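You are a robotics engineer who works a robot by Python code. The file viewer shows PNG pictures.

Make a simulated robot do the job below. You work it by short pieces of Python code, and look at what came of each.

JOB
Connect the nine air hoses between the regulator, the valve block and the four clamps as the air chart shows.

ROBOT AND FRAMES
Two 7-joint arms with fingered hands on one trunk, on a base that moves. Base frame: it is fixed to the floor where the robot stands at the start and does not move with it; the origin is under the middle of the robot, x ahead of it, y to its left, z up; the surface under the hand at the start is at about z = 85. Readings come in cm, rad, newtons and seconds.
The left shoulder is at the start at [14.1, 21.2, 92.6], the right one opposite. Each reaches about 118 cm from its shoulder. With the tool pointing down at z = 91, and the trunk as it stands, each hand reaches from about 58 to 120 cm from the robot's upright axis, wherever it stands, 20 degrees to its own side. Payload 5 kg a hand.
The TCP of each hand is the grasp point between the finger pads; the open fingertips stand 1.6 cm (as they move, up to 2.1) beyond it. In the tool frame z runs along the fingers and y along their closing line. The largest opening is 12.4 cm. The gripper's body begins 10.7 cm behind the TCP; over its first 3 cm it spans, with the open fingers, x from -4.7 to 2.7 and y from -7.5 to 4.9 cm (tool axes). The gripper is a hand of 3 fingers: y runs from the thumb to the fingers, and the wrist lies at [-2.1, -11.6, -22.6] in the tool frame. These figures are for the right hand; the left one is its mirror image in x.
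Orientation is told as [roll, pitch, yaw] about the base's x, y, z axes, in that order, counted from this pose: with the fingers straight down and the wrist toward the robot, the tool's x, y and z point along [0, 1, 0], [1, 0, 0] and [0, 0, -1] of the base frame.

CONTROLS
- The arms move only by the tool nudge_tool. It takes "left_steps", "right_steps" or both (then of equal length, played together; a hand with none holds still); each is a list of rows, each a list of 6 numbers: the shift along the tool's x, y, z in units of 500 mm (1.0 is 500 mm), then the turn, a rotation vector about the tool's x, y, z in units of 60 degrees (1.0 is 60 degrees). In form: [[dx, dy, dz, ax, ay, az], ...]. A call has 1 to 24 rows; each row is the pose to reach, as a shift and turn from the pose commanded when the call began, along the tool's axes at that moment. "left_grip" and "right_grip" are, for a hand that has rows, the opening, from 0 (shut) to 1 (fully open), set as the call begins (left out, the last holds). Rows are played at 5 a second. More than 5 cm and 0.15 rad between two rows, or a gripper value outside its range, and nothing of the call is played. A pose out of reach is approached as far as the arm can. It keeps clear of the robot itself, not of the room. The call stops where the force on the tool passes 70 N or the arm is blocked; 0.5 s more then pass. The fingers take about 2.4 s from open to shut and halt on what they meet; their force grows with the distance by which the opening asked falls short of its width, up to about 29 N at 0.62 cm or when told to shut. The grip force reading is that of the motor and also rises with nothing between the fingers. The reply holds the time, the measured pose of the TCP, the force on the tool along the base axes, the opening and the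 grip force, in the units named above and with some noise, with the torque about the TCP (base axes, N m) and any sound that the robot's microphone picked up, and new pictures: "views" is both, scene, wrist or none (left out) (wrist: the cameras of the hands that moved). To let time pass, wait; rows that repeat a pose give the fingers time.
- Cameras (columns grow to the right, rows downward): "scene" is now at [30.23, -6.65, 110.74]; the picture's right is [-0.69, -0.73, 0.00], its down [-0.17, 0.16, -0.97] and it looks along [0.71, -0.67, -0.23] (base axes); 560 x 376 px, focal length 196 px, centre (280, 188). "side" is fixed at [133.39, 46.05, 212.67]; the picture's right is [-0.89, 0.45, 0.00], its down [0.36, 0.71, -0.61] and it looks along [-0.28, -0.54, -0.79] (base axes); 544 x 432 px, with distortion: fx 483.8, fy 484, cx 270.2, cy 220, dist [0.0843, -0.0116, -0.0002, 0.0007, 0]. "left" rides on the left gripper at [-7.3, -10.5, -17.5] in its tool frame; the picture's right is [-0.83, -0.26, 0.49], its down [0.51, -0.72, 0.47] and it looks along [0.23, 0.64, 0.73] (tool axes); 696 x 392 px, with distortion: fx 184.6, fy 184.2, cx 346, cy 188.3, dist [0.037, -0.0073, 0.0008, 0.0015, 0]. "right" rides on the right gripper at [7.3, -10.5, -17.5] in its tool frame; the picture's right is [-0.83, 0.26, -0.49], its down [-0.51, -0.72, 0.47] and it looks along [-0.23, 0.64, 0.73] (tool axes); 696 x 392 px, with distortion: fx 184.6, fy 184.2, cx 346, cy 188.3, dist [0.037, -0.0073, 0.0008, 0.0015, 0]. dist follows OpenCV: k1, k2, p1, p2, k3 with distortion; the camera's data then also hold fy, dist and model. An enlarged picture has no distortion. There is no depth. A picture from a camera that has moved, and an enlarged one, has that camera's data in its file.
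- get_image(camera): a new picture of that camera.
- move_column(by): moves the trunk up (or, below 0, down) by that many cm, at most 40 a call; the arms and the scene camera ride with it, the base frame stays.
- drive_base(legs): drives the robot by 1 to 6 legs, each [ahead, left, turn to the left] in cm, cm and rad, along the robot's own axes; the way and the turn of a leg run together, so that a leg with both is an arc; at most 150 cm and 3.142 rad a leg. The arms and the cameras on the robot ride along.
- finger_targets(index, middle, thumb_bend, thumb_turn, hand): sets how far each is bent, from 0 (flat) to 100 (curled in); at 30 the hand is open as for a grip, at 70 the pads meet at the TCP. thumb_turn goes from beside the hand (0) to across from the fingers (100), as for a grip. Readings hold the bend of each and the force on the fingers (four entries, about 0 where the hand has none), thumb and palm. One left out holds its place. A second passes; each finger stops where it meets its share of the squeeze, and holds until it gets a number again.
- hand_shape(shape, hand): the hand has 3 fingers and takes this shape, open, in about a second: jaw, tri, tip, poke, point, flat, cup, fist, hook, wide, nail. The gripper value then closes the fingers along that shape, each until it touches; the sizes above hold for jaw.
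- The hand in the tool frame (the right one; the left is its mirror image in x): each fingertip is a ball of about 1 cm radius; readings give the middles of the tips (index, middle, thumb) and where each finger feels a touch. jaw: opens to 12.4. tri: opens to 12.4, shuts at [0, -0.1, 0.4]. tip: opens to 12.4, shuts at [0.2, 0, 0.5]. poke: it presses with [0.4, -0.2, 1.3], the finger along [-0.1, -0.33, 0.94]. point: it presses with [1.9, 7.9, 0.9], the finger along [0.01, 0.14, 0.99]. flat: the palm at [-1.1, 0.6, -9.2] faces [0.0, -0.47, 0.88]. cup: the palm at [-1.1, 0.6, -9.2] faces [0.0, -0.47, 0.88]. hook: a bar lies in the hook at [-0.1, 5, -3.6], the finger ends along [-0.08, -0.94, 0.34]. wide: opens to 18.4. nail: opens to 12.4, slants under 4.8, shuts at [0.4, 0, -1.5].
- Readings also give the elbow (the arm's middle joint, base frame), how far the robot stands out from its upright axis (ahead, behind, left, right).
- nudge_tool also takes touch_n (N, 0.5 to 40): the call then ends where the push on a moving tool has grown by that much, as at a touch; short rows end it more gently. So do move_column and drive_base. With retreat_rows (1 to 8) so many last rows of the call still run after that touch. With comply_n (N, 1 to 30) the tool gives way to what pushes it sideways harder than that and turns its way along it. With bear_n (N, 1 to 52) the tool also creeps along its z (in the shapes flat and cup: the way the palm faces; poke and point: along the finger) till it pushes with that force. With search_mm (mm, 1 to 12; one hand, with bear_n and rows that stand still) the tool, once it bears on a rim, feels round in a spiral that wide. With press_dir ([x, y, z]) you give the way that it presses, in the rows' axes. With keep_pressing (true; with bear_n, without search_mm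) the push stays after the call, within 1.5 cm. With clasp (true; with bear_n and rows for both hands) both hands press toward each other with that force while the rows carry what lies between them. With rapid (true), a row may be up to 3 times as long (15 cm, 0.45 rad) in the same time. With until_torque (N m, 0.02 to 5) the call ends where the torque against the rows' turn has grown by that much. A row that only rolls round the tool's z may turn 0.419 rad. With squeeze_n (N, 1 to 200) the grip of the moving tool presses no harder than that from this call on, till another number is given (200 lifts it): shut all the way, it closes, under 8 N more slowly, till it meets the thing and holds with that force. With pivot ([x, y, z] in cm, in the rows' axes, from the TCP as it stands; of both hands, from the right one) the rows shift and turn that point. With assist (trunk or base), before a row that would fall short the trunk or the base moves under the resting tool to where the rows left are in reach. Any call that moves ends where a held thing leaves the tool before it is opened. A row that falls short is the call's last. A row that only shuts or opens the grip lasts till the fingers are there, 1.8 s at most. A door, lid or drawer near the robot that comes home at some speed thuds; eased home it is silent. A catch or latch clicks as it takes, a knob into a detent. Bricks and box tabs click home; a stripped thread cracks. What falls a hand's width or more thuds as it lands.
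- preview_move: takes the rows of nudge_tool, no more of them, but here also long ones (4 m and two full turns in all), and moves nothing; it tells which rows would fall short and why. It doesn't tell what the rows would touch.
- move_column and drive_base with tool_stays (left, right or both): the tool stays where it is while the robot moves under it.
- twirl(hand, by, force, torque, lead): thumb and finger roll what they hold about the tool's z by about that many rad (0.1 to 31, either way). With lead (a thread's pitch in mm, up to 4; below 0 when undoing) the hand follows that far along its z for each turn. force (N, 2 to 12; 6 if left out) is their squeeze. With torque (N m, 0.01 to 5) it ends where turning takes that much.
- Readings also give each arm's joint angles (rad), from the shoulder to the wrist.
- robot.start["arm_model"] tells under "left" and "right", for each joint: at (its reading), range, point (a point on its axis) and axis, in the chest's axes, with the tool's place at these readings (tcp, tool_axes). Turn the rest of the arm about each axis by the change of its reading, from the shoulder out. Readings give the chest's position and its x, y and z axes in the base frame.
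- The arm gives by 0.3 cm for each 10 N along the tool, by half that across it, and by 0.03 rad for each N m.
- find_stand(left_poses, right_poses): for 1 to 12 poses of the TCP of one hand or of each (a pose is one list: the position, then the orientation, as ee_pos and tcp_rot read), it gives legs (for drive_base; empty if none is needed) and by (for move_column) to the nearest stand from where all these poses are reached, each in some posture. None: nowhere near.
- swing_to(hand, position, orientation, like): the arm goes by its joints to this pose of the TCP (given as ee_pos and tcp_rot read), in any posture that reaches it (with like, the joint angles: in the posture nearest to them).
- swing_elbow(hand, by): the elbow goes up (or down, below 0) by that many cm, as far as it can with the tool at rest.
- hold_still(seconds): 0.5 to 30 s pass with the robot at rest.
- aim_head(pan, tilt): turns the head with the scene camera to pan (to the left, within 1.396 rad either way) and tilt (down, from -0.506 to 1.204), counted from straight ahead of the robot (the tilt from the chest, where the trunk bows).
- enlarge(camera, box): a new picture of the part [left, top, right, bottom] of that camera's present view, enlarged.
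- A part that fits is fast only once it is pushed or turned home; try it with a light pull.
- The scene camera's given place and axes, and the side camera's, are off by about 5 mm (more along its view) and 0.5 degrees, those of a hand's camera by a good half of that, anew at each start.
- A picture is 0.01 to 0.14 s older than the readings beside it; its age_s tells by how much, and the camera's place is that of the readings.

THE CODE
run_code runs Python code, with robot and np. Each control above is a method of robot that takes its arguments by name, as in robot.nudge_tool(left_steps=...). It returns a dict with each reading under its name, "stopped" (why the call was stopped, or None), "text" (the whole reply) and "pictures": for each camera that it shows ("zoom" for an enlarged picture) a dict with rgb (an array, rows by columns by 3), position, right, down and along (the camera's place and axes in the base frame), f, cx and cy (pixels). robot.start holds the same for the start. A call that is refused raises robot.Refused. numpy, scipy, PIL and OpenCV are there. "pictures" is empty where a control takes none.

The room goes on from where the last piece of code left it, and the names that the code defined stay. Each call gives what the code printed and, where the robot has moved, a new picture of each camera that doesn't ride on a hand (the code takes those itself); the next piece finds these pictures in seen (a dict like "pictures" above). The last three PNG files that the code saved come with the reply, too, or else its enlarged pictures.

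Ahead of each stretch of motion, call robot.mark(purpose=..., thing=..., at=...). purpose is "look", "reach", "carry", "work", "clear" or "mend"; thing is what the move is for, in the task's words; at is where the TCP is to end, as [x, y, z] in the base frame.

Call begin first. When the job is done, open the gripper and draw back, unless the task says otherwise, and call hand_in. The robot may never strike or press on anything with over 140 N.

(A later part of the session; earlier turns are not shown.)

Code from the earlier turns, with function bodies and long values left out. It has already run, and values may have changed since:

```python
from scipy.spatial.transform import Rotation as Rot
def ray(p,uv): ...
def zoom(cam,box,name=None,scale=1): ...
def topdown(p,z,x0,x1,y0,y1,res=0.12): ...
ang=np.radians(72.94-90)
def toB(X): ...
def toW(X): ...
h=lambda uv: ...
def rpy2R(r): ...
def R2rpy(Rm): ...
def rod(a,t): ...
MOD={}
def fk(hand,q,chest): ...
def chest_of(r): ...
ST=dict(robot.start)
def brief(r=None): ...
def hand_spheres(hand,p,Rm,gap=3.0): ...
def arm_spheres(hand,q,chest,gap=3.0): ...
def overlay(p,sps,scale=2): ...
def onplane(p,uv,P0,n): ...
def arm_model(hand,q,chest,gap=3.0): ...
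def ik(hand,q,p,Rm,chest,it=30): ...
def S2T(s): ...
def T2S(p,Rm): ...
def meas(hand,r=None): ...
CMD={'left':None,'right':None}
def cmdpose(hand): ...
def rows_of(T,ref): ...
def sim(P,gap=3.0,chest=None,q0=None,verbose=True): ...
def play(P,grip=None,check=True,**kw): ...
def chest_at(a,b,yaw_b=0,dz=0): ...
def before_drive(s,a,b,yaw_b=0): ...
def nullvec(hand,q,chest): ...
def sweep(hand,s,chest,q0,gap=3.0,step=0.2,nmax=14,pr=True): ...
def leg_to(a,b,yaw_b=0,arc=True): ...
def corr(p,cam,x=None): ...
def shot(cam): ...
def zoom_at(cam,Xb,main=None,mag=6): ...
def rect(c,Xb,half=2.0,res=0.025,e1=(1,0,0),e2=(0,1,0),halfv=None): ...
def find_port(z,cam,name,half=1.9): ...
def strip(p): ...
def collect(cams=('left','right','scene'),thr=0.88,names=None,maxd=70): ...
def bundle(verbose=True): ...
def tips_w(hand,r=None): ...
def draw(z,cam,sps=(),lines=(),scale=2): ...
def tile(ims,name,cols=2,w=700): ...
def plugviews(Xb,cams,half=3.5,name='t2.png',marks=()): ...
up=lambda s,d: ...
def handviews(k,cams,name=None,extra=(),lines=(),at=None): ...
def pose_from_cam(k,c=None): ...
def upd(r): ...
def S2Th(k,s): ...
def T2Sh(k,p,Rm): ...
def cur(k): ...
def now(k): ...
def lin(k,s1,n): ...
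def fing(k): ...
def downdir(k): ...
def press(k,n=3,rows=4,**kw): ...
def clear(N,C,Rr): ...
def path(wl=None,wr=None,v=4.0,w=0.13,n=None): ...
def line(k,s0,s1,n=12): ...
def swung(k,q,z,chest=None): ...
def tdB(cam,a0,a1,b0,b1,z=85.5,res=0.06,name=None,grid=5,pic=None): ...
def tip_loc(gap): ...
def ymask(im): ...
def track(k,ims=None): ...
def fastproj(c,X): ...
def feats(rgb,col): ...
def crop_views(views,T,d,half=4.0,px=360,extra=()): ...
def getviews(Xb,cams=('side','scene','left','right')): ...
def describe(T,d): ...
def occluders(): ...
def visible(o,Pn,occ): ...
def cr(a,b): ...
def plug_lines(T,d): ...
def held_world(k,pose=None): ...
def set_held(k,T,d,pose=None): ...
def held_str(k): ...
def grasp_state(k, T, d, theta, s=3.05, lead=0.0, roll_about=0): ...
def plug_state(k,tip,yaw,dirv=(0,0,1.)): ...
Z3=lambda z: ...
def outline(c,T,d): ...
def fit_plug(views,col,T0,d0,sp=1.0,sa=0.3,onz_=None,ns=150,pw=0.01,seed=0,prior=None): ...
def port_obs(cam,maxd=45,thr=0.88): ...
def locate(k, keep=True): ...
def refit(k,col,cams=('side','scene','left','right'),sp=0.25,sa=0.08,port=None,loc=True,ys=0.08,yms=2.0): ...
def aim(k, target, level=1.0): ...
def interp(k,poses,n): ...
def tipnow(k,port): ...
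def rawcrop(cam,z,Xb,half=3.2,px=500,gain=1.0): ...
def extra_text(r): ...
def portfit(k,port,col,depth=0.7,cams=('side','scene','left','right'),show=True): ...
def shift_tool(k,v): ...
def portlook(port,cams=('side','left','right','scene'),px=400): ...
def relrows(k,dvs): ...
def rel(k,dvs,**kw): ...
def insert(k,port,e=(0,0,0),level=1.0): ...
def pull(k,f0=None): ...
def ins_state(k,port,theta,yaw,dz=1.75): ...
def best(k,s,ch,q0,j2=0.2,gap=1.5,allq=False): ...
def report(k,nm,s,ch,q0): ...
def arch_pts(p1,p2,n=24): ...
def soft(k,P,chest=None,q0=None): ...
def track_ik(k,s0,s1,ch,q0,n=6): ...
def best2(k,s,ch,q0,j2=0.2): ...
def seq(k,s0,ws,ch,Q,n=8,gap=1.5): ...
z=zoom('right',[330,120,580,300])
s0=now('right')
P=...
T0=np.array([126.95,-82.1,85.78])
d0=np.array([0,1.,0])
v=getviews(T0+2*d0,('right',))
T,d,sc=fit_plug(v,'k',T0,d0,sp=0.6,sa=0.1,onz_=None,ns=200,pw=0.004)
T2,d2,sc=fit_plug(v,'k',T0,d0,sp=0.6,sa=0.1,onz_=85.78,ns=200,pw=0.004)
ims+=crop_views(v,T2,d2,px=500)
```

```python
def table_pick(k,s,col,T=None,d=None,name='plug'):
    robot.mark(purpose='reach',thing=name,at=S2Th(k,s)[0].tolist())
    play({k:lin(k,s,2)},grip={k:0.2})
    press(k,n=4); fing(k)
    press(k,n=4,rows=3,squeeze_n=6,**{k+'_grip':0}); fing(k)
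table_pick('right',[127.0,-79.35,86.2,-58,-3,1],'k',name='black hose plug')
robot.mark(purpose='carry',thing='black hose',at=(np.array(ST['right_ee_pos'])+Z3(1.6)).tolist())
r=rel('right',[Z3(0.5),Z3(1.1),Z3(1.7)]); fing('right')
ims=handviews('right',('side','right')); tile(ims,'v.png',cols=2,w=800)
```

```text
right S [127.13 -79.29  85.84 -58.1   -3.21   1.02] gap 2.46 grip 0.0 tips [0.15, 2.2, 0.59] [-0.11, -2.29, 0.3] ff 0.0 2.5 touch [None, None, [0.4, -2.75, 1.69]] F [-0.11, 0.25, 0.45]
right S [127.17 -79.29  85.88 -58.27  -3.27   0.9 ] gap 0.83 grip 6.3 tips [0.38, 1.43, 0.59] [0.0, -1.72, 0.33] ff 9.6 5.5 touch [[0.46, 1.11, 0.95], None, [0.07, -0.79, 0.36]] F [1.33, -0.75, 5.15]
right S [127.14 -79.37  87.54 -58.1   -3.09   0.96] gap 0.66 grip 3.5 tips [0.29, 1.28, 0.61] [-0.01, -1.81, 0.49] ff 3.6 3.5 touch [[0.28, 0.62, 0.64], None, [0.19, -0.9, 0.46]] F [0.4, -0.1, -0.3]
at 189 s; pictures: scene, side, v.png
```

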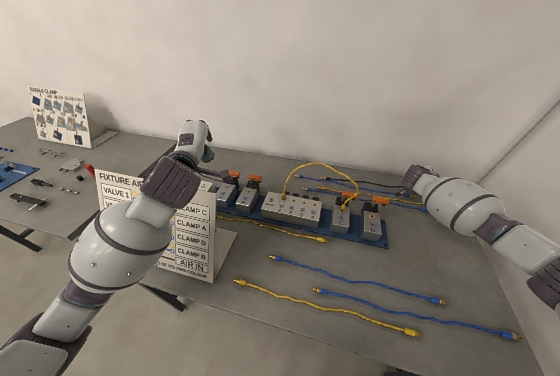

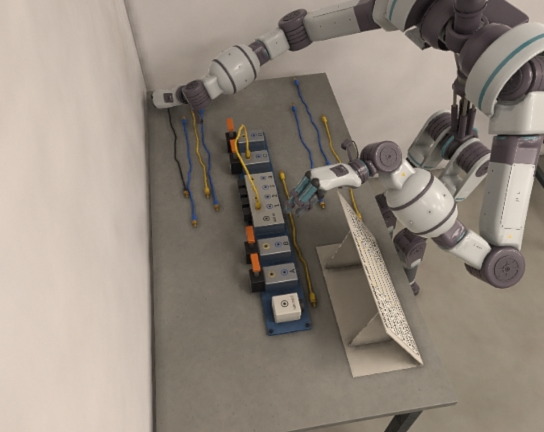

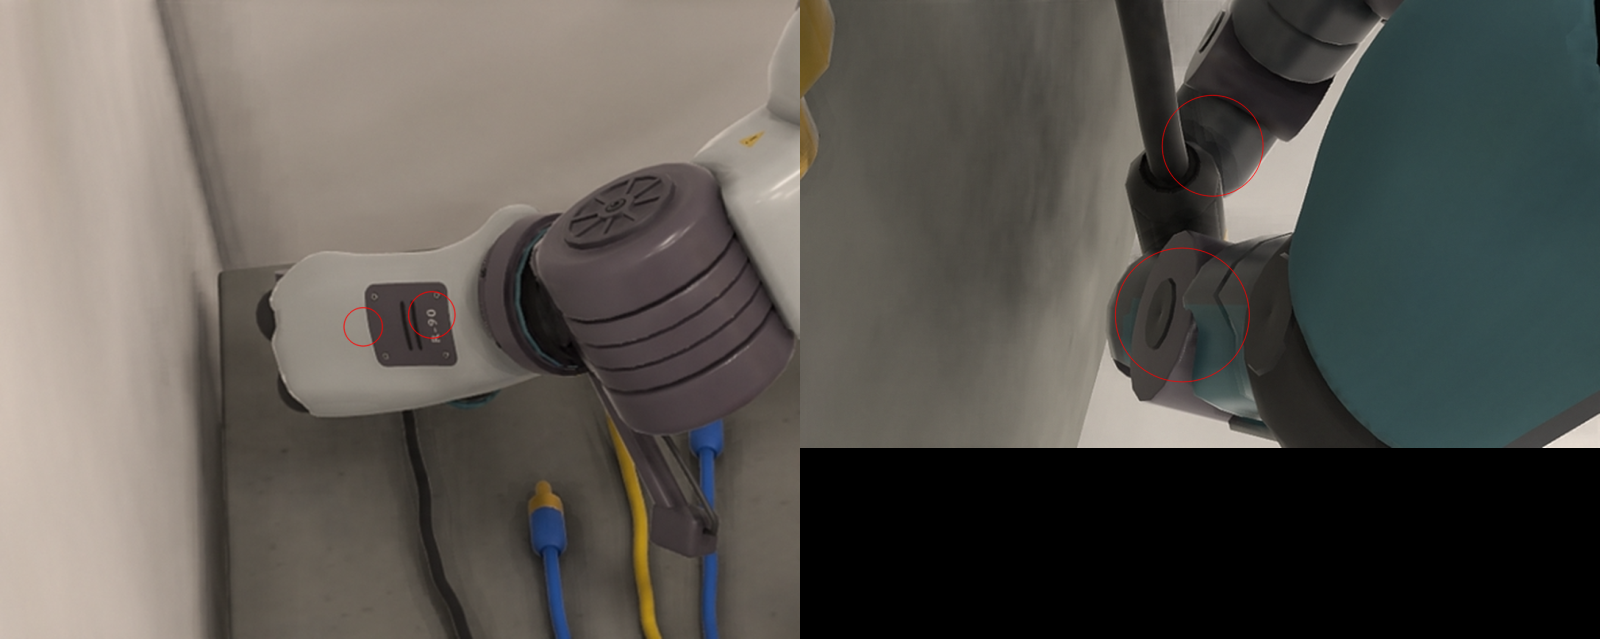

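```python
ims=[]
robot.mark(purpose='carry',thing='black hose',at=toW([122,-76,132]).tolist())
r=rel('right',[Z3(0.5),Z3(1.2)],right_grip=0,squeeze_n=16); fing('right')
P=path(wr=[[127,-78,100,-58,-3,0],[126,-76,118,-60,-3,0],[122,-76,134,-62,-3,-5]],v=3.5); Q=sim(P,gap=0.5)
print(robot.preview_move(right_steps=rows_of(P['right'],cmdpose('right')))['text'][:300])
ims=handviews('right',('right',)); tile(ims,'v.png',cols=1,w=800)
```

```text
right S [127.18 -79.27  88.66 -58.04  -3.21   1.02] gap 0.72 grip 7.0 tips [0.29, 1.28, 0.61] [-0.04, -1.69, 0.24] ff 7.7 7.4 touch [[0.18, 0.55, 0.67], None, [0.24, -0.94, 0.42]] F [-0.5, 0.3, 0.3]
 sim right N 15 | near 5.1 imid table 0 | chart 59.6 ua2 0 | ikerr 0.00 lim 0.19 q [ 1.5   1.   -0.8   1.59  0.08 -1.81 -0.07] elbow [ 79.77 -79.81 126.98]
 arms apart 49.3 cam ua2 0
every row is in reach
right fingertips at the last pose, as now bent (base frame): [[95.7, -109.2, 133.9], [96.3, -102.9, 138.8], [93.0, -107.9, 134.2]]
at 191 s; pictures: scene, side, v.png
```

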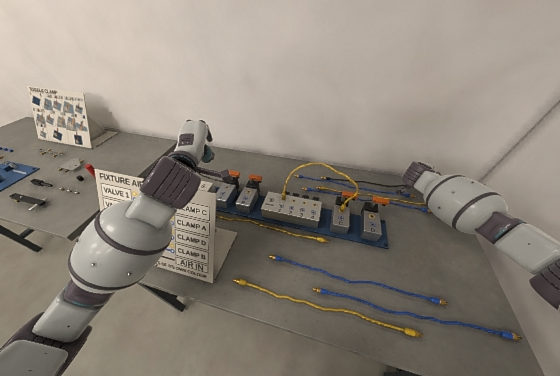

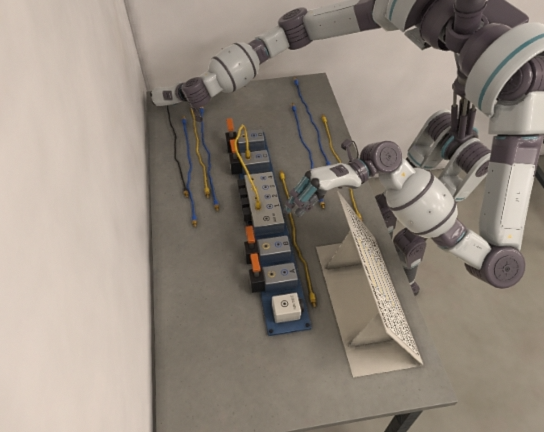

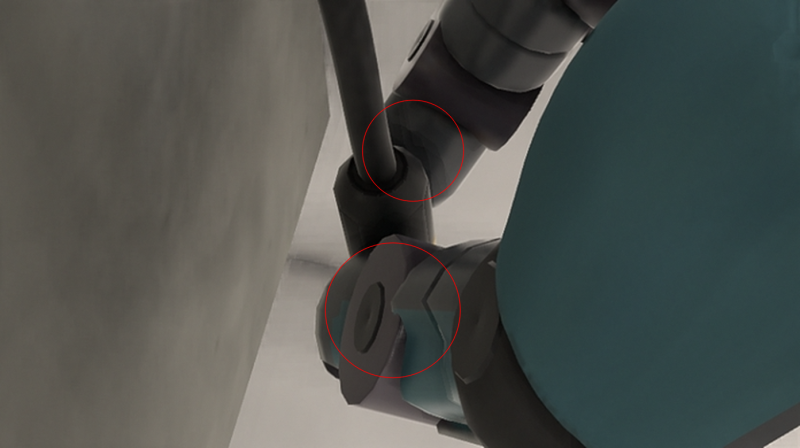

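```python
set_held('right',now('right')[:3]+np.array([0,-3.05,-0.08]),np.array([0,1.,0]))
P=path(wr=[[127,-79,93,-58,-3,0],[126.5,-77.5,110,-60,-3,0],[122,-77,133,-63,-3,-5]],v=3.0)
r=play(P,grip={'right':0},squeeze_n=28); brief(); fing('right')
ims=handviews('right',('right','side','scene')); tile(ims,'v.png',cols=3,w=600)
```

```text
t 194.9 stopped None base [23.93, -38.5, -0.037] chest [25.83, -38.67, 134.65] bow 15.5
  left tcpB [ 94.21   8.66 116.49] F [-0.9, 0.2, 0.6] gap 2.53 grip 0.0 elbowB [41.28 22.82 98.49] q [ 0.62  0.65 -0.4   2.38 -0.18 -1.28  0.89]
  right tcpB [122.38 -76.7  133.29] F [0.8, 0.4, -0.8] gap 0.53 grip 12.3 elbowB [ 79.1  -80.23 126.37] q [ 1.47  1.01 -0.8   1.58  0.07 -1.78 -0.07]
right S [122.27 -77.03 132.84 -62.97  -2.86  -4.77] gap 0.53 grip 12.3 tips [0.29, 1.28, 0.61] [0.04, -1.55, 0.32] ff 12.3 12.3 touch [[0.19, 0.63, 0.58], None, [0.21, -0.78, 0.49]] F [0.8, 0.4, -0.8]
at 196 s; pictures: scene, side, v.png
```

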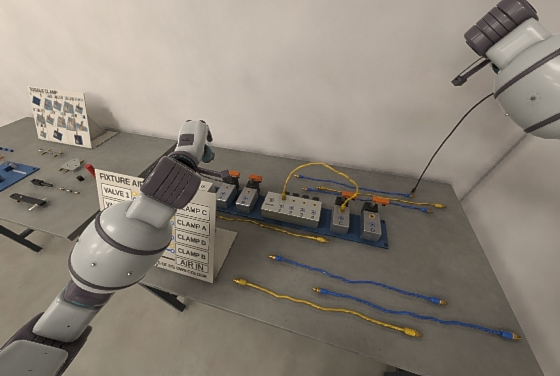

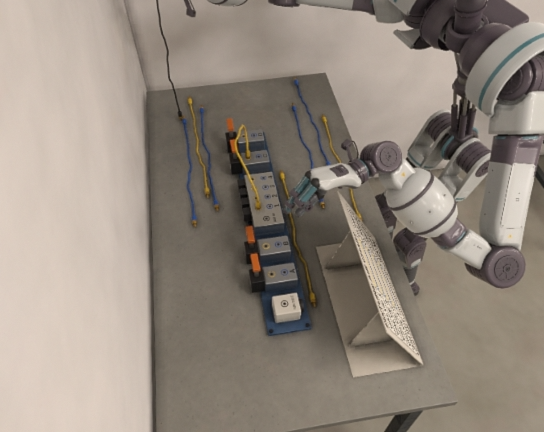

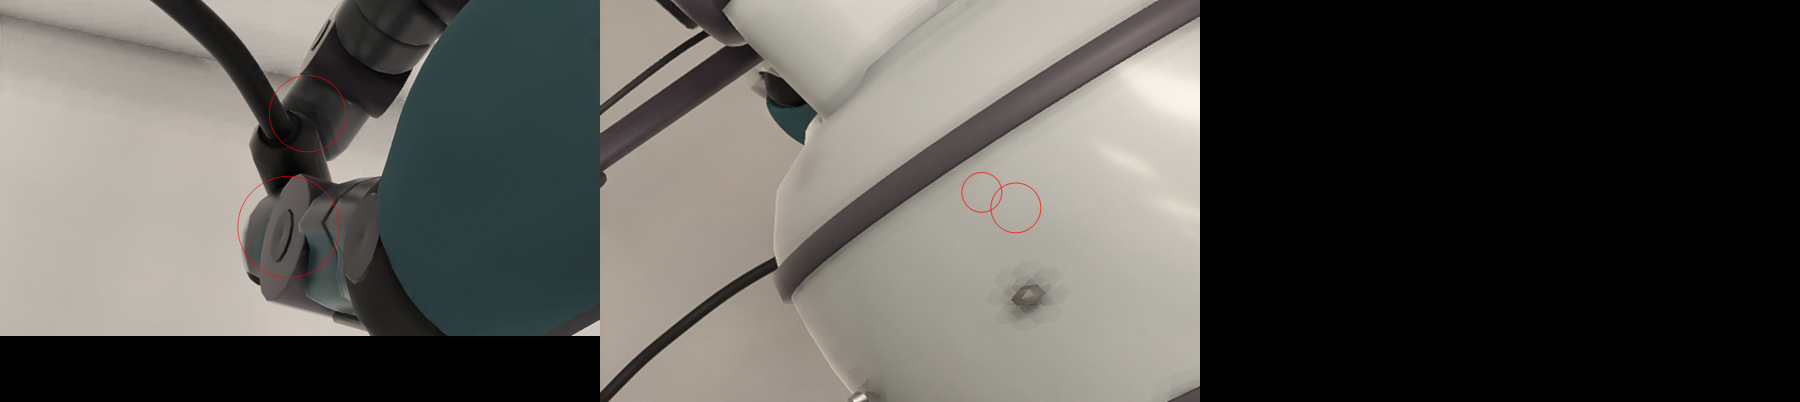

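```python
def tri(obs):
    A=np.zeros((3,3)); b=np.zeros(3)
    for cam,z,uv in obs:
        o,v=ray(corr(z,cam),uv); Pm=np.eye(3)-np.outer(v,v); A+=Pm; b+=Pm@o
    X=np.linalg.solve(A,b); err=[np.linalg.norm(np.cross(X-ray(corr(z,cam),uv)[0],ray(corr(z,cam),uv)[1])) for cam,z,uv in obs]
    return toB(X),np.round(err,2)
sa,sb=shot('side'),shot('scene')
X,e=tri([('side',sa,(180.5,116)),('scene',sb,(412,194))]); print(X,e)
v=getviews(X+Z3(1),('side','scene'))
T,d,sc=fit_plug(v,'k',X-Z3(1),np.array([0,-0.1,1.]),sp=0.8,sa=0.2,ns=200); print(describe(T,d),sc); ims=crop_views(v,T,d,px=400)
ims+=refit('right','k',cams=('right',),loc=False,sa=0.15)
tile(ims,'v.png',cols=3,w=500); print(ST['right_grip_force'] if 'right_grip_force' in ST else [k for k in ST if 'grip' in k])
```

```text
[122.39 -68.62  86.15] [0.26 0.26]
tip [122.6  -68.68  84.76] dir [-0.02  0.11  0.99] elev 83.3 az 100.0 side 0.28/0.82 scene 0.27/0.85
right tip [122.03 -80.1  132.91] dir [ 0.1   0.99 -0.07] elev -3.8 az 84.3 | right 0.14/0.40
   in hand: theta 59.2 yawmis 0.6 pinch at 2.86 offset [0.02 0.06 0.01] | moved [ 0.1   0.18 -0.02]
12.3
at 196 s; pictures: v.png
```

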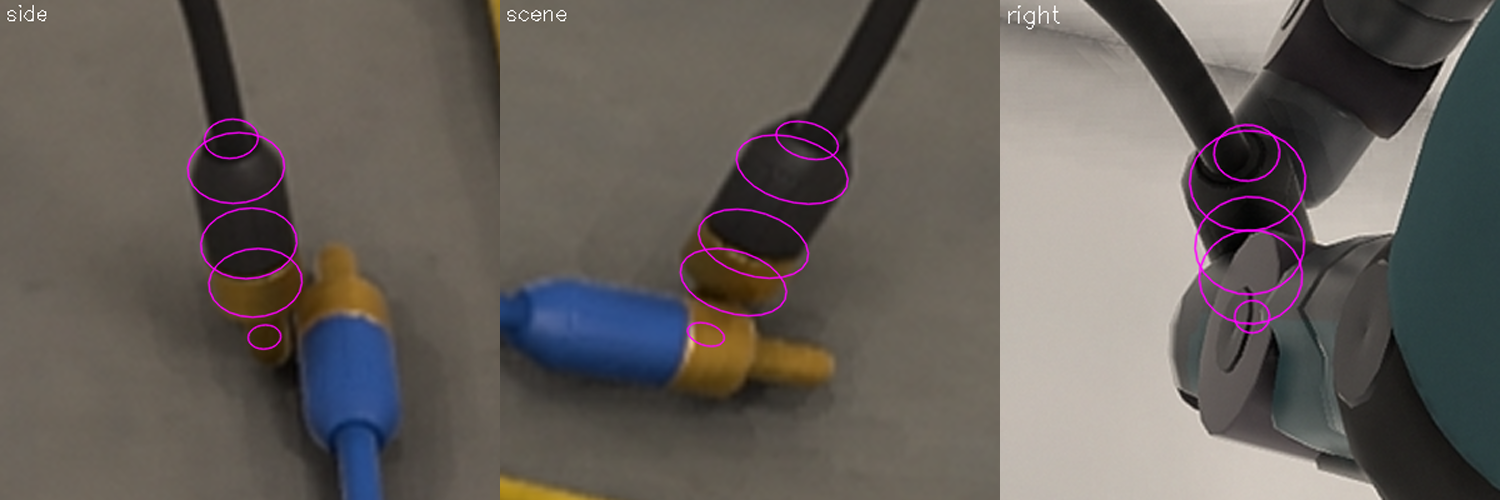

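```python
set_held('right',now('right')[:3]+toB(meas('right')[1]@(-3.0*np.array([np.cos(np.radians(55)),0,-np.sin(np.radians(55))]))),toB(meas('right')[1]@np.array([np.cos(np.radians(55)),0,-np.sin(np.radians(55))])))
print(held_str('right'))
def to_now(k,s,stand):
    x,y,th=ST['robot x, y, heading']; p,Rm=S2Th(k,np.array(s,float))
    Rz=Rot.from_euler('z',th-ang-np.radians(stand[2])).as_matrix()
    return np.array([x,y,0])+Rz@(p-toW([stand[0],stand[1],0])),Rz@Rm
def pv_at(stand,k,states):
    T=[to_now(k,s,stand) for s in states]
    return robot.preview_move(**{k+'_steps':rows_of(T,cmdpose(k))})['text'].split('fingertips')[0][:260].replace('\n',' ')
def at_stand(k,stand,Q=None):
    q=(Q or {}).get(k,ST[k+'_joint angles']); return T2Sh(k,*fk(k,np.array(q),chest_at(*stand))[:2])
def chain(k,stand,ws,Q=None,n=8,gap=1.5,names=None):
    ch=chest_at(*stand); q=np.array((Q or {}).get(k,ST[k+'_joint angles']),float); s0=at_stand(k,stand,{k:q}); rng=MOD[k]['rng']
    for j,s1 in enumerate(ws):
        wn=(99,);wc=(99,);lim=9;em=0;j2=9
        s1=np.array(s1,float); s0[5]+=360*np.round((s1[5]-s0[5])/360)
        for p,Rm in line(k,s0,s1,n):
            q,e=ik(k,q,p,Rm,ch); c=clear(*arm_model(k,q,ch,gap)); wn=min(wn,c[0]); wc=min(wc,c[1]); em=max(em,e); lim=min(lim,np.minimum(q-rng[:,0],rng[:,1]-q).min())
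        print('  ',k[0],np.round(s1).astype(int),'near',*wn,'| chart',wc[0],'| e%.1f lim%.2f'%(em,lim),'q',np.round(q,2),'el',np.round(toB(fk(k,q,ch)[2][3])).astype(int)); s0=s1
    return q
for SL in [(22,-24,10),(20,-28,15),(22,-18,5)]:
    print(SL,at_stand('right',SL),at_stand('left',SL))
    ws=[[86,-66,136,-63,-3,-5],[85,-42,131,-63,-3,-15],[88,-28,112,0,0,-30],ins_state('right','IN',55,-45,5),ins_state('right','IN',55,-45),[88,-25,102,10,0,-30],[70,-55,96,-50,-3,0],[67.7,-57.7,86,-58,-3,0]]
    chain('right',SL,ws); print(pv_at(SL,'right',ws))
    ws=[[84,-12,112,0,-30,30],[84,-30,88,-30,0,50],[86,-18,108,-20,-20,40],[94,10,118,-6,-45,25]]
    chain('left',SL,ws); print(pv_at(SL,'left',ws))
```

```text
in hand: theta 55.0 yawmis -0.0 pinch at 3.00 offset [0. 0. 0.]
(22, -24, 10) [105.84 -78.76 132.83 -62.81  -2.87  -9.71] [ 85.6    8.9  116.12  -5.82 -45.09  21.88]
   r [ 86 -66 136 -63  -3  -5] near 3.5 el2 wallR | chart 49.9 | e0.0 lim0.00 q [ 2.7   1.16 -2.22  2.2   0.74 -2.    0.56] el [ 53 -83 149]
   r [ 85 -42 131 -63  -3 -15] near 6.6 el2 wallR | chart 26.5 | e0.0 lim0.00 q [ 2.65  0.44 -2.36  2.02  1.39 -2.    1.23] el [ 65 -56 165]
   r [ 88 -28 112   0   0 -30] near 20.9 tip plugCy | chart 23.1 | e0.0 lim0.06 q [ 2.36  0.66 -2.16  2.12  1.22 -1.47  2.14] el [ 69 -65 152]
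   r [ 99  -9  96  35   0 -45] near 2.6 tip plug1y | chart 6.2 | e0.0 lim0.07 q [ 1.92  0.36 -2.12  1.79  0.66 -1.34  2.94] el [ 77 -50 136]
   r [ 99  -9  93  35   0 -45] near 0.3 imid plug1y | chart 5.6 | e0.0 lim0.04 q [ 1.88  0.34 -2.14  1.75  0.62 -1.33  2.96] el [ 77 -49 134]
   r [ 88 -25 102  10   0 -30] near 0.7 DIP plug1y | chart 6.9 | e0.0 lim0.10 q [ 2.22  0.62 -2.25  2.15  0.95 -1.33  2.43] el [ 72 -63 147]
   r [ 70 -55  96 -50  -3   0] near 11.9 imid table | chart 18.1 | e0.0 lim0.01 q [ 2.02  0.9  -2.53  2.5   0.49 -2.    1.65] el [ 67 -74 137]
   r [ 68 -58  86 -58  -3   0] near 0.8 imid table | chart 35.1 | e2.6 lim0.00 q [ 1.78  0.78 -2.57  2.32  0.41 -2.01  1.76] el [ 70 -70 129]
every row is in reach right 
   l [ 84 -12 112   0 -30  30] near 1.7 tIP CHART | chart 1.7 | e0.0 lim0.09 q [ 0.84  0.15 -0.8   2.24 -0.57 -1.92  0.79] el [48  7 95]
   l [ 84 -30  88 -30   0  50] near 4.6 mPIP table | chart 10.7 | e0.0 lim0.10 q [ 0.43 -0.09 -0.76  1.92 -0.54 -1.53  1.51] el [33 -7 88]
   l [ 86 -18 108 -20 -20  40] near 7.0 fa19 table | chart 11.9 | e0.0 lim0.23 q [ 0.71  0.04 -0.72  2.18 -0.5  -1.78  1.06] el [45  1 92]
   l [ 94  10 118  -6 -45  25] near 5.1 tMCP CHART | chart 5.1 | e0.0 lim0.26 q [ 0.78  0.54 -0.43  2.18 -0.19 -1.27  0.84] el [41 24 99]
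every row is in reach left 
(20, -28, 15) [108.3  -75.25 132.83 -62.81  -2.87  -4.71] [ 80.49  10.32 116.12  -5.82 -45.09  26.88]
   r [ 86 -66 136 -63  -3  -5] near 2.5 el2 wallR | chart 49.9 | e0.0 lim0.00 q [ 2.87  1.1  -2.44  2.2   0.83 -1.99  0.67] el [ 54 -84 153]
   r [ 85 -42 131 -63  -3 -15] near 6.2 el2 wallR | chart 26.5 | e0.0 lim0.00 q [ 2.66  0.43 -2.41  1.97  1.43 -2.    1.24] el [ 65 -56 165]
   r [ 88 -28 112   0   0 -30] near 20.9 tip plugCy | chart 23.1 | e0.0 lim0.05 q [ 2.39  0.65 -2.21  2.08  1.26 -1.46  2.17] el [ 70 -64 153]
   r [ 99  -9  96  35   0 -45] near 2.6 tip plug1y | chart 6.1 | e0.0 lim0.03 q [ 1.95  0.36 -2.17  1.73  0.72 -1.32  2.97] el [ 77 -49 137]
   r [ 99  -9  93  35   0 -45] near 0.3 imid plug1y | chart 5.6 | e0.0 lim0.01 q [ 1.91  0.34 -2.19  1.69  0.68 -1.3   2.99] el [ 77 -48 135]
   r [ 88 -25 102  10   0 -30] near 0.7 DIP plug1y | chart 6.9 | e0.0 lim0.07 q [ 2.25  0.62 -2.29  2.1   0.99 -1.32  2.46] el [ 73 -62 148]
   r [ 70 -55  96 -50  -3   0] near 11.9 imid table | chart 18.1 | e0.0 lim0.01 q [ 2.06  0.85 -2.55  2.48  0.61 -2.    1.76] el [ 70 -72 138]
   r [ 68 -58  86 -58  -3   0] near 0.9 imid table | chart 34.7 | e2.8 lim0.00 q [ 1.79  0.74 -2.57  2.3   0.55 -2.01  1.85] el [ 73 -68 129]
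every row is in reach right 
   l [ 84 -12 112   0 -30  30] near 0.7 ttip CHART | chart 0.7 | e0.0 lim0.14 q [ 0.86  0.15 -0.79  2.19 -0.48 -1.83  0.79] el [45  5 96]
   l [ 84 -30  88 -30   0  50] near 4.6 mPIP table | chart 11.2 | e0.0 lim0.19 q [ 0.47 -0.09 -0.75  1.88 -0.48 -1.48  1.45] el [ 31 -10  88]
   l [ 86 -18 108 -20 -20  40] near 7.1 imid valve | chart 13.2 | e0.0 lim0.30 q [ 0.74  0.04 -0.71  2.13 -0.42 -1.71  1.04] el [42 -1 93]
   l [ 94  10 118  -6 -45  25] near 5.1 tMCP CHART | chart 5.1 | e0.0 lim0.34 q [ 0.86  0.49 -0.46  2.06 -0.14 -1.17  0.81] el [ 38  21 100]
every row is in reach left 
(22, -18, 5) [100.75 -79.86 132.83 -62.81  -2.87 -14.71] [ 88.22   9.24 116.12  -5.82 -45.09  16.88]
   r [ 86 -66 136 -63  -3  -5] near 6.9 el1 wallR | chart 49.9 | e0.0 lim0.01 q [ 2.13  1.23 -1.57  2.15  0.52 -2.    0.3 ] el [ 50 -81 140]
   r [ 85 -42 131 -63  -3 -15] near 8.4 el2 wallR | chart 26.5 | e0.0 lim0.00 q [ 2.62  0.49 -2.31  2.03  1.27 -2.    1.15] el [ 62 -56 163]
   r [ 88 -28 112   0   0 -30] near 20.9 tip plugCy | chart 23.1 | e0.0 lim0.05 q [ 2.29  0.72 -2.08  2.12  1.15 -1.49  2.03] el [ 65 -65 149]
   r [ 99  -9  96  35   0 -45] near 2.6 tip plug1y | chart 6.4 | e0.0 lim0.17 q [ 1.86  0.41 -2.04  1.82  0.58 -1.34  2.83] el [ 74 -51 133]
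   r [ 99  -9  93  35   0 -45] near 0.3 imid plug1y | chart 5.8 | e0.0 lim0.15 q [ 1.82  0.4  -2.06  1.79  0.54 -1.32  2.86] el [ 74 -50 131]
   r [ 88 -25 102  10   0 -30] near 0.7 DIP plug1y | chart 6.9 | e0.0 lim0.21 q [ 2.15  0.7  -2.17  2.15  0.89 -1.33  2.3 ] el [ 68 -64 144]
   r [ 70 -55  96 -50  -3   0] near 11.1 el2 wallR | chart 18.1 | e0.0 lim0.03 q [ 2.05  1.   -2.54  2.47  0.34 -1.9   1.47] el [ 59 -75 137]
   r [ 68 -58  86 -58  -3   0] near 1.6 imid table | chart 35.8 | e0.0 lim0.00 q [ 1.77  0.89 -2.56  2.3   0.22 -1.99  1.57] el [ 62 -72 129]
every row is in reach right 
   l [ 84 -12 112   0 -30  30] near 2.5 tIP CHART | chart 2.5 | e0.0 lim0.02 q [ 0.84  0.1  -0.83  2.22 -0.67 -1.99  0.8 ] el [51  8 95]
   l [ 84 -30  88 -30   0  50] near 4.6 mPIP table | chart 8.9 | e0.0 lim0.04 q [ 0.45 -0.13 -0.77  1.87 -0.61 -1.57  1.58] el [35 -4 88]
   l [ 86 -18 108 -20 -20  40] near 6.5 el2 table | chart 10.2 | e0.0 lim0.18 q [ 0.71 -0.   -0.75  2.16 -0.6  -1.83  1.09] el [47  3 92]
   l [ 94  10 118  -6 -45  25] near 5.1 tMCP CHART | chart 5.1 | e0.0 lim0.20 q [ 0.76  0.52 -0.44  2.23 -0.29 -1.38  0.86] el [45 28 98]
every row is in reach left
at 196 s; pictures: scene, side
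```

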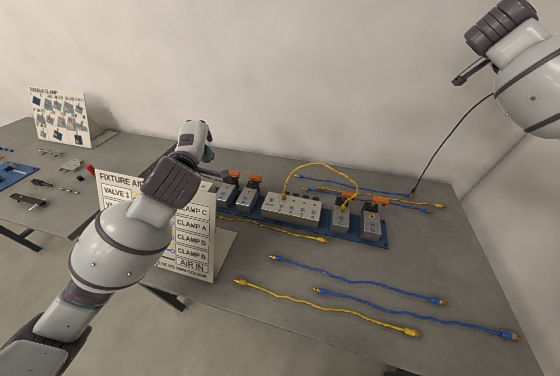

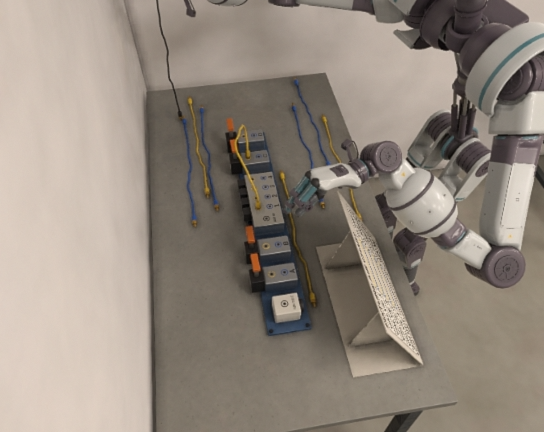

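```python
qRn=np.array([0.78,0.21,-0.69,1.77,-0.23,-1.52,1.77]); qLn=np.array([0.7,0.56,-0.38,2.27,0.03,-1.93,0.81])
def j2ok(q): return q[1]>=np.interp(q[0],[0.8,1.15],[0.2,0.04])-0.005
def feas(k,s,stand,q0=None):
    ch=chest_at(*stand); q0=(qRn if k=='right' else qLn) if q0 is None else q0
    q,e=track_ik(k,T2S(*fk(k,q0,ch)[:2]),s,ch,q0); rng=MOD[k]['rng']
    o=[q for q in sweep(k,s,ch,q,pr=False,step=0.1,nmax=26) if j2ok(q)]
    if not o: return 'none'
    q=min(o,key=lambda q:fk(k,q,ch)[2][3][2]); c=clear(*arm_model(k,q,ch,1.0))
    return 'el%s ch%.0f l%.2f q%s'%(np.round(toB(fk(k,q,ch)[2][3])).astype(int),c[1][0],np.minimum(q-rng[:,0],rng[:,1]-q).min(),np.round(q[[0,1,5,6]],1))
for st in [(18,-30,5),(18,-27,8),(14,-26,5),(18,-24,10),(22,-22,5)]:
    print(st)
    print('   IN ',feas('right',ins_state('right','IN',55,-42),st),'| 2y',feas('right',ins_state('right','2y',55,-30),st))
    print('   L2 ',feas('left',[82,-22,88,-15,0,15],st),'|',feas('left',[82,-22,88,-15,0,50],st),'| Rhold',feas('right',[86,-42,118,35,-10,-20],st))
    print('   Y3 ',feas('right',[67.7,-57.7,86,-58,-3,0],st),'| B1',feas('right',[77.9,-66.5,86,-58,-3,0],st))
```

```text
(18, -30, 5)
   IN  el[ 59 -50 101] ch6 l0.52 q[ 1.1  0.1 -1.5  2. ] | 2y el[ 54 -56  97] ch16 l0.61 q[ 0.9  0.2 -1.3  1.6]
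   L2  el[35  2 90] ch10 l0.50 q[ 0.5  0.2 -1.5  0.8] | el[38  1 91] ch12 l0.20 q[ 0.6  0.2 -1.8  1.5] | Rhold el[ 49 -59  94] ch41 l0.20 q[ 0.7  0.2 -1.8  0.8]
   Y3  el[ 68 -69 130] ch35 l0.01 q[ 1.8  0.5 -2.   1.8] | B1 el[ 25 -62  87] ch42 l0.48 q[ 0.2  0.3 -1.4 -0.1]
(18, -27, 8)
   IN  el[ 57 -48  98] ch6 l0.52 q[ 0.9  0.2 -1.5  1.9] | 2y el[ 52 -52  95] ch16 l0.62 q[ 0.8  0.2 -1.3  1.4]
   L2  el[36  5 91] ch9 l0.52 q[ 0.6  0.2 -1.5  0.9] | el[41  5 93] ch11 l0.17 q[ 0.7  0.2 -1.8  1.6] | Rhold el[ 49 -54  93] ch41 l0.18 q[ 0.7  0.2 -1.8  0.7]
   Y3  el[ 68 -69 130] ch35 l0.01 q[ 1.8  0.6 -2.   1.7] | B1 el[ 24 -57  87] ch42 l0.45 q[ 0.1  0.2 -1.3 -0.2]
(14, -26, 5)
   IN  el[ 54 -46 100] ch6 l0.51 q[ 1.   0.1 -1.4  1.8] | 2y el[ 49 -50  97] ch16 l0.57 q[ 0.9  0.2 -1.2  1.4]
   L2  el[35  5 91] ch9 l0.54 q[ 0.6  0.2 -1.5  0.9] | el[40  5 94] ch11 l0.20 q[ 0.8  0.2 -1.8  1.6] | Rhold el[ 46 -55  95] ch41 l0.30 q[ 0.8  0.2 -1.7  0.7]
   Y3  el[ 57 -75 125] ch36 l0.00 q[ 1.6  0.8 -2.   1.4] | B1 el[ 24 -56  87] ch42 l0.56 q[ 0.3  0.2 -1.3 -0.2]
(18, -24, 10)
   IN  el[ 55 -46  97] ch6 l0.52 q[ 0.9  0.2 -1.5  1.8] | 2y el[ 50 -48  93] ch16 l0.60 q[ 0.7  0.2 -1.3  1.3]
   L2  el[37  8 92] ch8 l0.52 q[ 0.7  0.2 -1.5  1. ] | el[44  8 95] ch9 l0.15 q[ 0.8  0.2 -1.9  1.7] | Rhold el[ 49 -52  93] ch41 l0.17 q[ 0.7  0.2 -1.8  0.7]
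   Y3  el[ 65 -70 129] ch36 l0.00 q[ 1.8  0.8 -2.   1.7] | B1 el[ 24 -57  88] ch42 l0.44 q[ 0.1  0.3 -1.3 -0.1]
(22, -22, 5)
   IN  el[ 56 -46  95] ch6 l0.50 q[ 0.8  0.2 -1.5  1.8] | 2y el[ 51 -50  93] ch16 l0.62 q[ 0.7  0.2 -1.3  1.4]
   L2  el[39  8 89] ch7 l0.46 q[ 0.5  0.2 -1.6  1. ] | el[46  9 93] ch8 l0.08 q[ 0.7  0.2 -1.9  1.7] | Rhold el[ 50 -51  93] ch41 l0.12 q[ 0.7  0.2 -1.8  0.7]
   Y3  none | B1 el[ 24 -55  88] ch42 l0.40 q[ 0.1  0.3 -1.2 -0.2]
at 196 s; pictures: none, as the robot has not moved
```

```python
def stand_now():
    x,y,th=ST['robot x, y, heading']; p=toB(np.array([x,y,0])); return np.array([p[0],p[1],np.degrees(th-ang)])
def sim_drive(st,stays=(),Q=None,n=6,gap=1.5,st0=None):
    s0=stand_now() if st0 is None else np.array(st0,float); Q={k:np.array((Q or {}).get(k,ST[k+'_joint angles']),float) for k in('left','right')}
    T={k:fk(k,Q[k],chest_at(*s0))[:2] for k in Q}; w={k:[(99,),(99,),9,0] for k in Q}; mut=99
    for u in np.linspace(0,1,n+1)[1:]:
        ch=chest_at(*(s0+(np.array(st)-s0)*u)); M={}
        for k in Q:
            e=0
            if k in stays: Q[k],e=ik(k,Q[k],*T[k],ch)
            M[k]=arm_model(k,Q[k],ch,gap); c=clear(*M[k]); rng=MOD[k]['rng']
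            w[k]=[min(w[k][0],c[0]),min(w[k][1],c[1]),min(w[k][2],np.minimum(Q[k]-rng[:,0],rng[:,1]-Q[k]).min()),max(w[k][3],e)]
        mut=min(mut,(np.linalg.norm(M['left'][1][:,None]-M['right'][1][None],axis=2)-M['left'][2][:,None]-M['right'][2][None]).min())
    for k in Q: print(' drive',k,'near',*w[k][0],'| chart',*w[k][1],'| lim %.2f e %.1f'%tuple(w[k][2:]),'q',np.round(Q[k],2),'el',np.round(toB(fk(k,Q[k],ch)[2][3])).astype(int),'S',np.round(T2Sh(k,*fk(k,Q[k],ch)[:2]),1))
    print(' apart %.1f'%mut); return Q
def drive(st,stays=None,**kw):
    if stays: kw['tool_stays']=stays
    r=upd(robot.drive_base(legs=[leg_to(*st)],**kw)); CMD['left']=CMD['right']=None; brief(); t=extra_text(r)
    if t: print('  >',t)
    print('stand',stand_now()); return r
SL=(18,-29,6)
Q=sim_drive(SL,('left','right'))
wsK=[[119,-76,137.5,-58,-8,-5],[102,-73,137,-42,-20,-8],[87,-64,135,-25,-28,-12],[83,-48,133,-15,-28,-15],[83,-35,131,-10,-28,-15]]
q=chain('right',SL,wsK+[[86,-42,118,35,-10,-20]],Q)
```

```text
drive left near 6.8 thenar CHART | chart 6.8 thenar | lim 0.19 e 0.0 q [ 0.77  0.61 -0.37  2.07 -0.2  -1.2   0.9 ] el [ 39  21 101] S [ 94.7   8.5 116.1  -5.8 -45.1  26.8]
 drive right near 8.4 el1 wallR | chart 58.5 el2 | lim 0.28 e 0.0 q [ 1.76  0.46 -0.92  0.71 -0.07 -1.33 -0.11] el [ 70 -64 133] S [122.4 -77.1 132.8 -62.8  -2.9  -4.8]
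 apart 47.4
   r [119 -76 138 -58  -8  -5] near 10.3 PIP wallB | chart 59.2 | e0.0 lim0.55 q [ 1.74  0.56 -0.87  0.96 -0.04 -1.45 -0.07] el [ 68 -68 132]
   r [102 -73 137 -42 -20  -8] near 6.1 el1 wallR | chart 60.0 | e0.0 lim0.23 q [ 1.46  0.84 -0.64  1.73  0.1  -1.77  0.21] el [ 60 -80 124]
   r [ 87 -64 135 -25 -28 -12] near 0.9 el1 wallR | chart 53.7 | e0.0 lim0.02 q [ 1.35  0.99 -0.59  2.23  0.31 -1.99  0.64] el [ 54 -86 124]
   r [ 83 -48 133 -15 -28 -15] near -0.0 el1 wallR | chart 43.5 | e0.0 lim0.02 q [ 2.16  0.94 -1.57  2.32  0.74 -1.98  1.44] el [ 57 -83 144]
   r [ 83 -35 131 -10 -28 -15] near 6.2 el1 wallR | chart 35.6 | e0.0 lim0.00 q [ 2.2   0.66 -1.66  2.25  0.82 -2.    1.7 ] el [ 64 -72 148]
   r [ 86 -42 118  35 -10 -20] near -3.5 el2 wallR | chart 36.9 | e0.0 lim0.10 q [ 1.83  1.23 -1.58  2.32  0.64 -1.07  1.97] el [ 48 -91 134]
at 196 s; pictures: none, as the robot has not moved
```

```python
wsK=[[118,-75,137.5,-58,-15,-5],[102,-71,137,-48,-38,-6],[88,-62,136,-38,-52,-8],[85,-48,135,-30,-55,-10],[85,-35,133,-25,-55,-10]]
q=chain('right',SL,wsK+[[86,-42,119,30,-25,-20],[90,-28,108,35,-5,-35],ins_state('right','IN',55,-42,4)],Q)
```

```text
r [118 -75 138 -58 -15  -5] near 10.4 PIP wallB | chart 59.5 | e0.0 lim0.54 q [ 1.68  0.6  -0.87  1.1  -0.09 -1.46  0.04] el [ 67 -70 130]
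   r [102 -71 137 -48 -38  -6] near 4.7 el1 wallR | chart 55.1 | e0.0 lim0.34 q [ 1.38  0.89 -0.73  1.86 -0.17 -1.67  0.43] el [ 58 -82 122]
   r [ 88 -62 136 -38 -52  -8] near 2.8 el1 wallR | chart 46.2 | e0.0 lim0.12 q [ 1.22  0.94 -0.72  2.31 -0.32 -1.88  0.64] el [ 54 -84 119]
   r [ 85 -48 135 -30 -55 -10] near 4.0 el1 wallR | chart 35.6 | e0.0 lim0.00 q [ 1.2   0.59 -0.77  2.36 -0.62 -2.    0.5 ] el [ 61 -70 112]
   r [ 85 -35 133 -25 -55 -10] near 14.0 el2 table | chart 26.6 | e0.0 lim0.00 q [ 1.2   0.31 -0.87  2.25 -0.81 -2.    0.48] el [ 64 -58 108]
   r [ 86 -42 119  30 -25 -20] near 6.6 el2 table | chart 28.7 | e0.0 lim0.03 q [ 0.65  0.35 -0.09  2.4   0.16 -1.56  0.83] el [ 46 -64  94]
   r [ 90 -28 108  35  -5 -35] near 7.3 el1 table | chart 27.0 | e0.0 lim0.14 q [ 0.67  0.05 -0.31  2.14 -0.2  -1.65  1.14] el [ 46 -49  91]
   r [ 99  -9  95  35   0 -42] near 1.9 DIP plug1y | chart 5.8 | e0.0 lim0.20 q [ 0.75 -0.2  -0.46  1.56 -0.47 -1.39  1.48] el [ 47 -36  94]
at 196 s; pictures: none, as the robot has not moved
```

```python
wsK=[[118,-74,137,-50,-10,-5],[103,-69,134,-25,-22,-8],[89,-60,130,-5,-30,-12],[86,-47,128,5,-30,-15],[86,-34,126,10,-28,-18]]
q=chain('right',SL,wsK+[[87,-42,117,30,-15,-20],[90,-28,108,35,-5,-35],ins_state('right','IN',55,-42,4)],Q)
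```

```text
r [118 -74 137 -50 -10  -5] near 10.4 PIP wallB | chart 59.3 | e0.0 lim0.51 q [ 1.7   0.57 -0.8   1.05  0.03 -1.49 -0.01] el [ 68 -69 131]
   r [103 -69 134 -25 -22  -8] near 6.5 el1 wallR | chart 59.6 | e0.0 lim0.31 q [ 1.36  0.81 -0.49  1.77  0.25 -1.69  0.35] el [ 59 -80 121]
   r [ 89 -60 130  -5 -30 -12] near 3.3 el1 wallR | chart 53.8 | e0.0 lim0.24 q [ 1.01  0.87 -0.24  2.27  0.34 -1.76  0.71] el [ 52 -83 113]
   r [ 86 -47 128   5 -30 -15] near 4.1 el1 wallR | chart 45.3 | e0.0 lim0.11 q [ 1.06  0.67 -0.39  2.38  0.2  -1.89  0.87] el [ 57 -75 109]
   r [ 86 -34 126  10 -28 -18] near 12.4 el1 wallR | chart 35.7 | e0.0 lim0.00 q [ 1.15  0.44 -0.62  2.31  0.   -2.    0.99] el [ 62 -64 108]
   r [ 87 -42 117  30 -15 -20] near 9.2 el2 table | chart 36.3 | e0.0 lim0.05 q [ 0.74  0.55 -0.2   2.32  0.36 -1.61  1.09] el [ 48 -72  99]
   r [ 90 -28 108  35  -5 -35] near 6.5 el1 table | chart 27.0 | e0.0 lim0.20 q [ 0.75  0.26 -0.47  2.14 -0.06 -1.68  1.38] el [ 50 -58  94]
   r [ 99  -9  95  35   0 -42] near 1.9 DIP plug1y | chart 6.0 | e0.0 lim0.35 q [ 0.84 -0.05 -0.64  1.56 -0.32 -1.46  1.66] el [ 52 -42  96]
at 196 s; pictures: none, as the robot has not moved
```

```python
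robot.mark(purpose='carry',thing='black hose',at=toW([86,-36,126]).tolist())
drive(SL,'both')
wsK=[[118,-74,137,-50,-10,-5],[103,-69,134,-25,-24,-8],[89,-59,130,-5,-34,-12],[86,-47,127.5,5,-38,-14],[86,-36,125,10,-38,-15]]
P=path(wr=wsK,v=3.2); Q=sim(P,gap=0.5)
r=play(P,grip={'right':0},squeeze_n=28); brief(); fing('right')
ims=handviews('right',('right','side','scene')); tile(ims,'v.png',cols=3,w=600)
```

```text
t 200.2 stopped None base [9.38, -33.08, -0.194] chest [10.94, -33.45, 134.64] bow 15.3
  left tcpB [ 94.64   8.63 116.58] F [0.3, -0.5, -0.4] gap 2.53 grip 0.1 elbowB [ 38.89  20.99 100.48] q [ 0.76  0.61 -0.37  2.07 -0.2  -1.2   0.89]
  right tcpB [122.8  -76.94 133.27] F [-0.6, 0.6, -0.4] gap 0.75 grip 12.4 elbowB [ 70.28 -63.31 132.95] q [ 1.76  0.46 -0.92  0.69 -0.08 -1.33 -0.11]
stand [ 18.67 -28.87   5.94]
 sim right N 22 | near 2.6 el1 wallR 11 | chart 35.3 cam 21 | ikerr 0.00 lim 0.08 q [ 1.02  0.52 -0.61  2.4  -0.12 -1.81  0.96] elbow [ 57.83 -68.08 105.01]
 arms apart 22.4 cam cam 21
t 205.3 stopped None base [9.38, -33.08, -0.194] chest [10.86, -33.5, 134.54] bow 15.5
  left tcpB [ 94.67   8.59 116.56] F [-1.1, -0.3, 0.5] gap 2.53 grip 0.0 elbowB [ 38.94  20.99 100.43] q [ 0.77  0.61 -0.37  2.07 -0.2  -1.2   0.89]
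  right tcpB [ 85.61 -36.09 125.4 ] F [-0.2, -0.2, -0.1] gap 0.64 grip 12.4 elbowB [ 57.81 -67.59 104.49] q [ 1.01  0.5  -0.6   2.4  -0.12 -1.81  0.94]
right S [ 85.88 -35.82 124.98  10.03 -37.87 -14.8 ] gap 0.64 grip 12.4 tips [0.22, 1.06, 0.51] [-0.01, -1.61, 0.27] ff 11.9 12.2 touch [[0.41, 0.51, 0.66], None, [0.31, -0.81, 0.66]] F [-0.2, -0.2, -0.1]
at 207 s; pictures: scene, side, v.png
```

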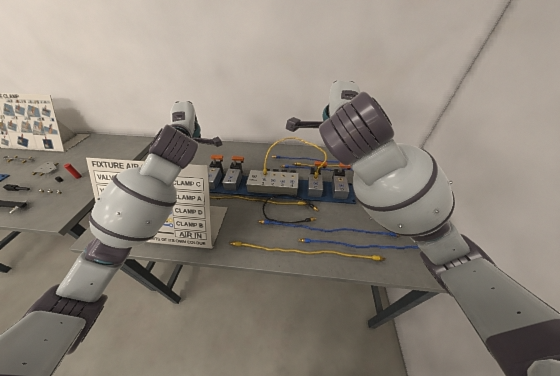

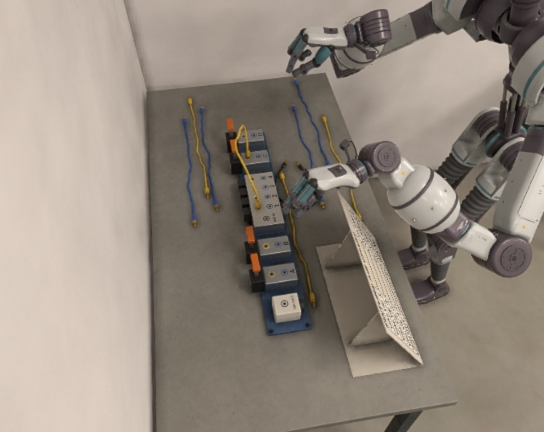

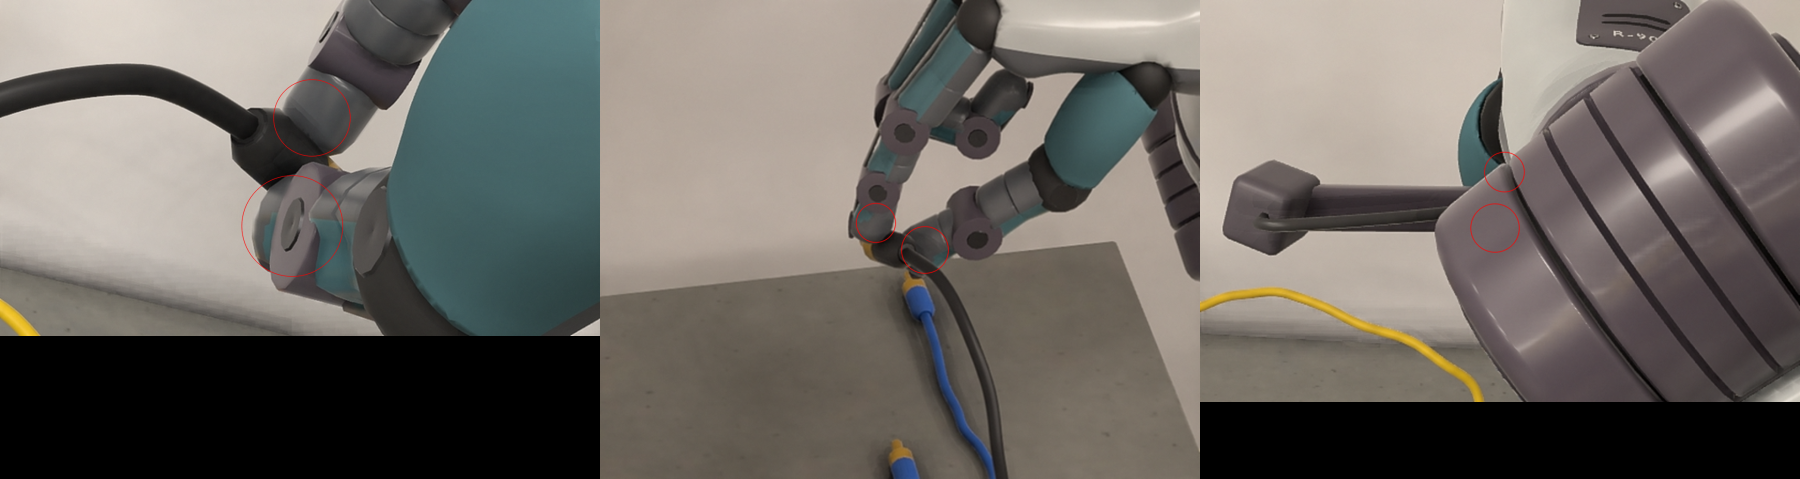

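```python
r=upd(robot.get_image(camera='right')) if False else None
ims=handviews('right',('right',)); 
ims.append(tdB('scene',62,104,-60,0,res=0.06)); ims.append(tdB('side',62,104,-60,0,res=0.06))
z=zoom('scene',[220,150,360,260]); ims.append(np.asarray(z['rgb']).astype(np.uint8))
tile(ims,'v.png',cols=2,w=900)
```

```text
at 208 s; pictures: v.png
```

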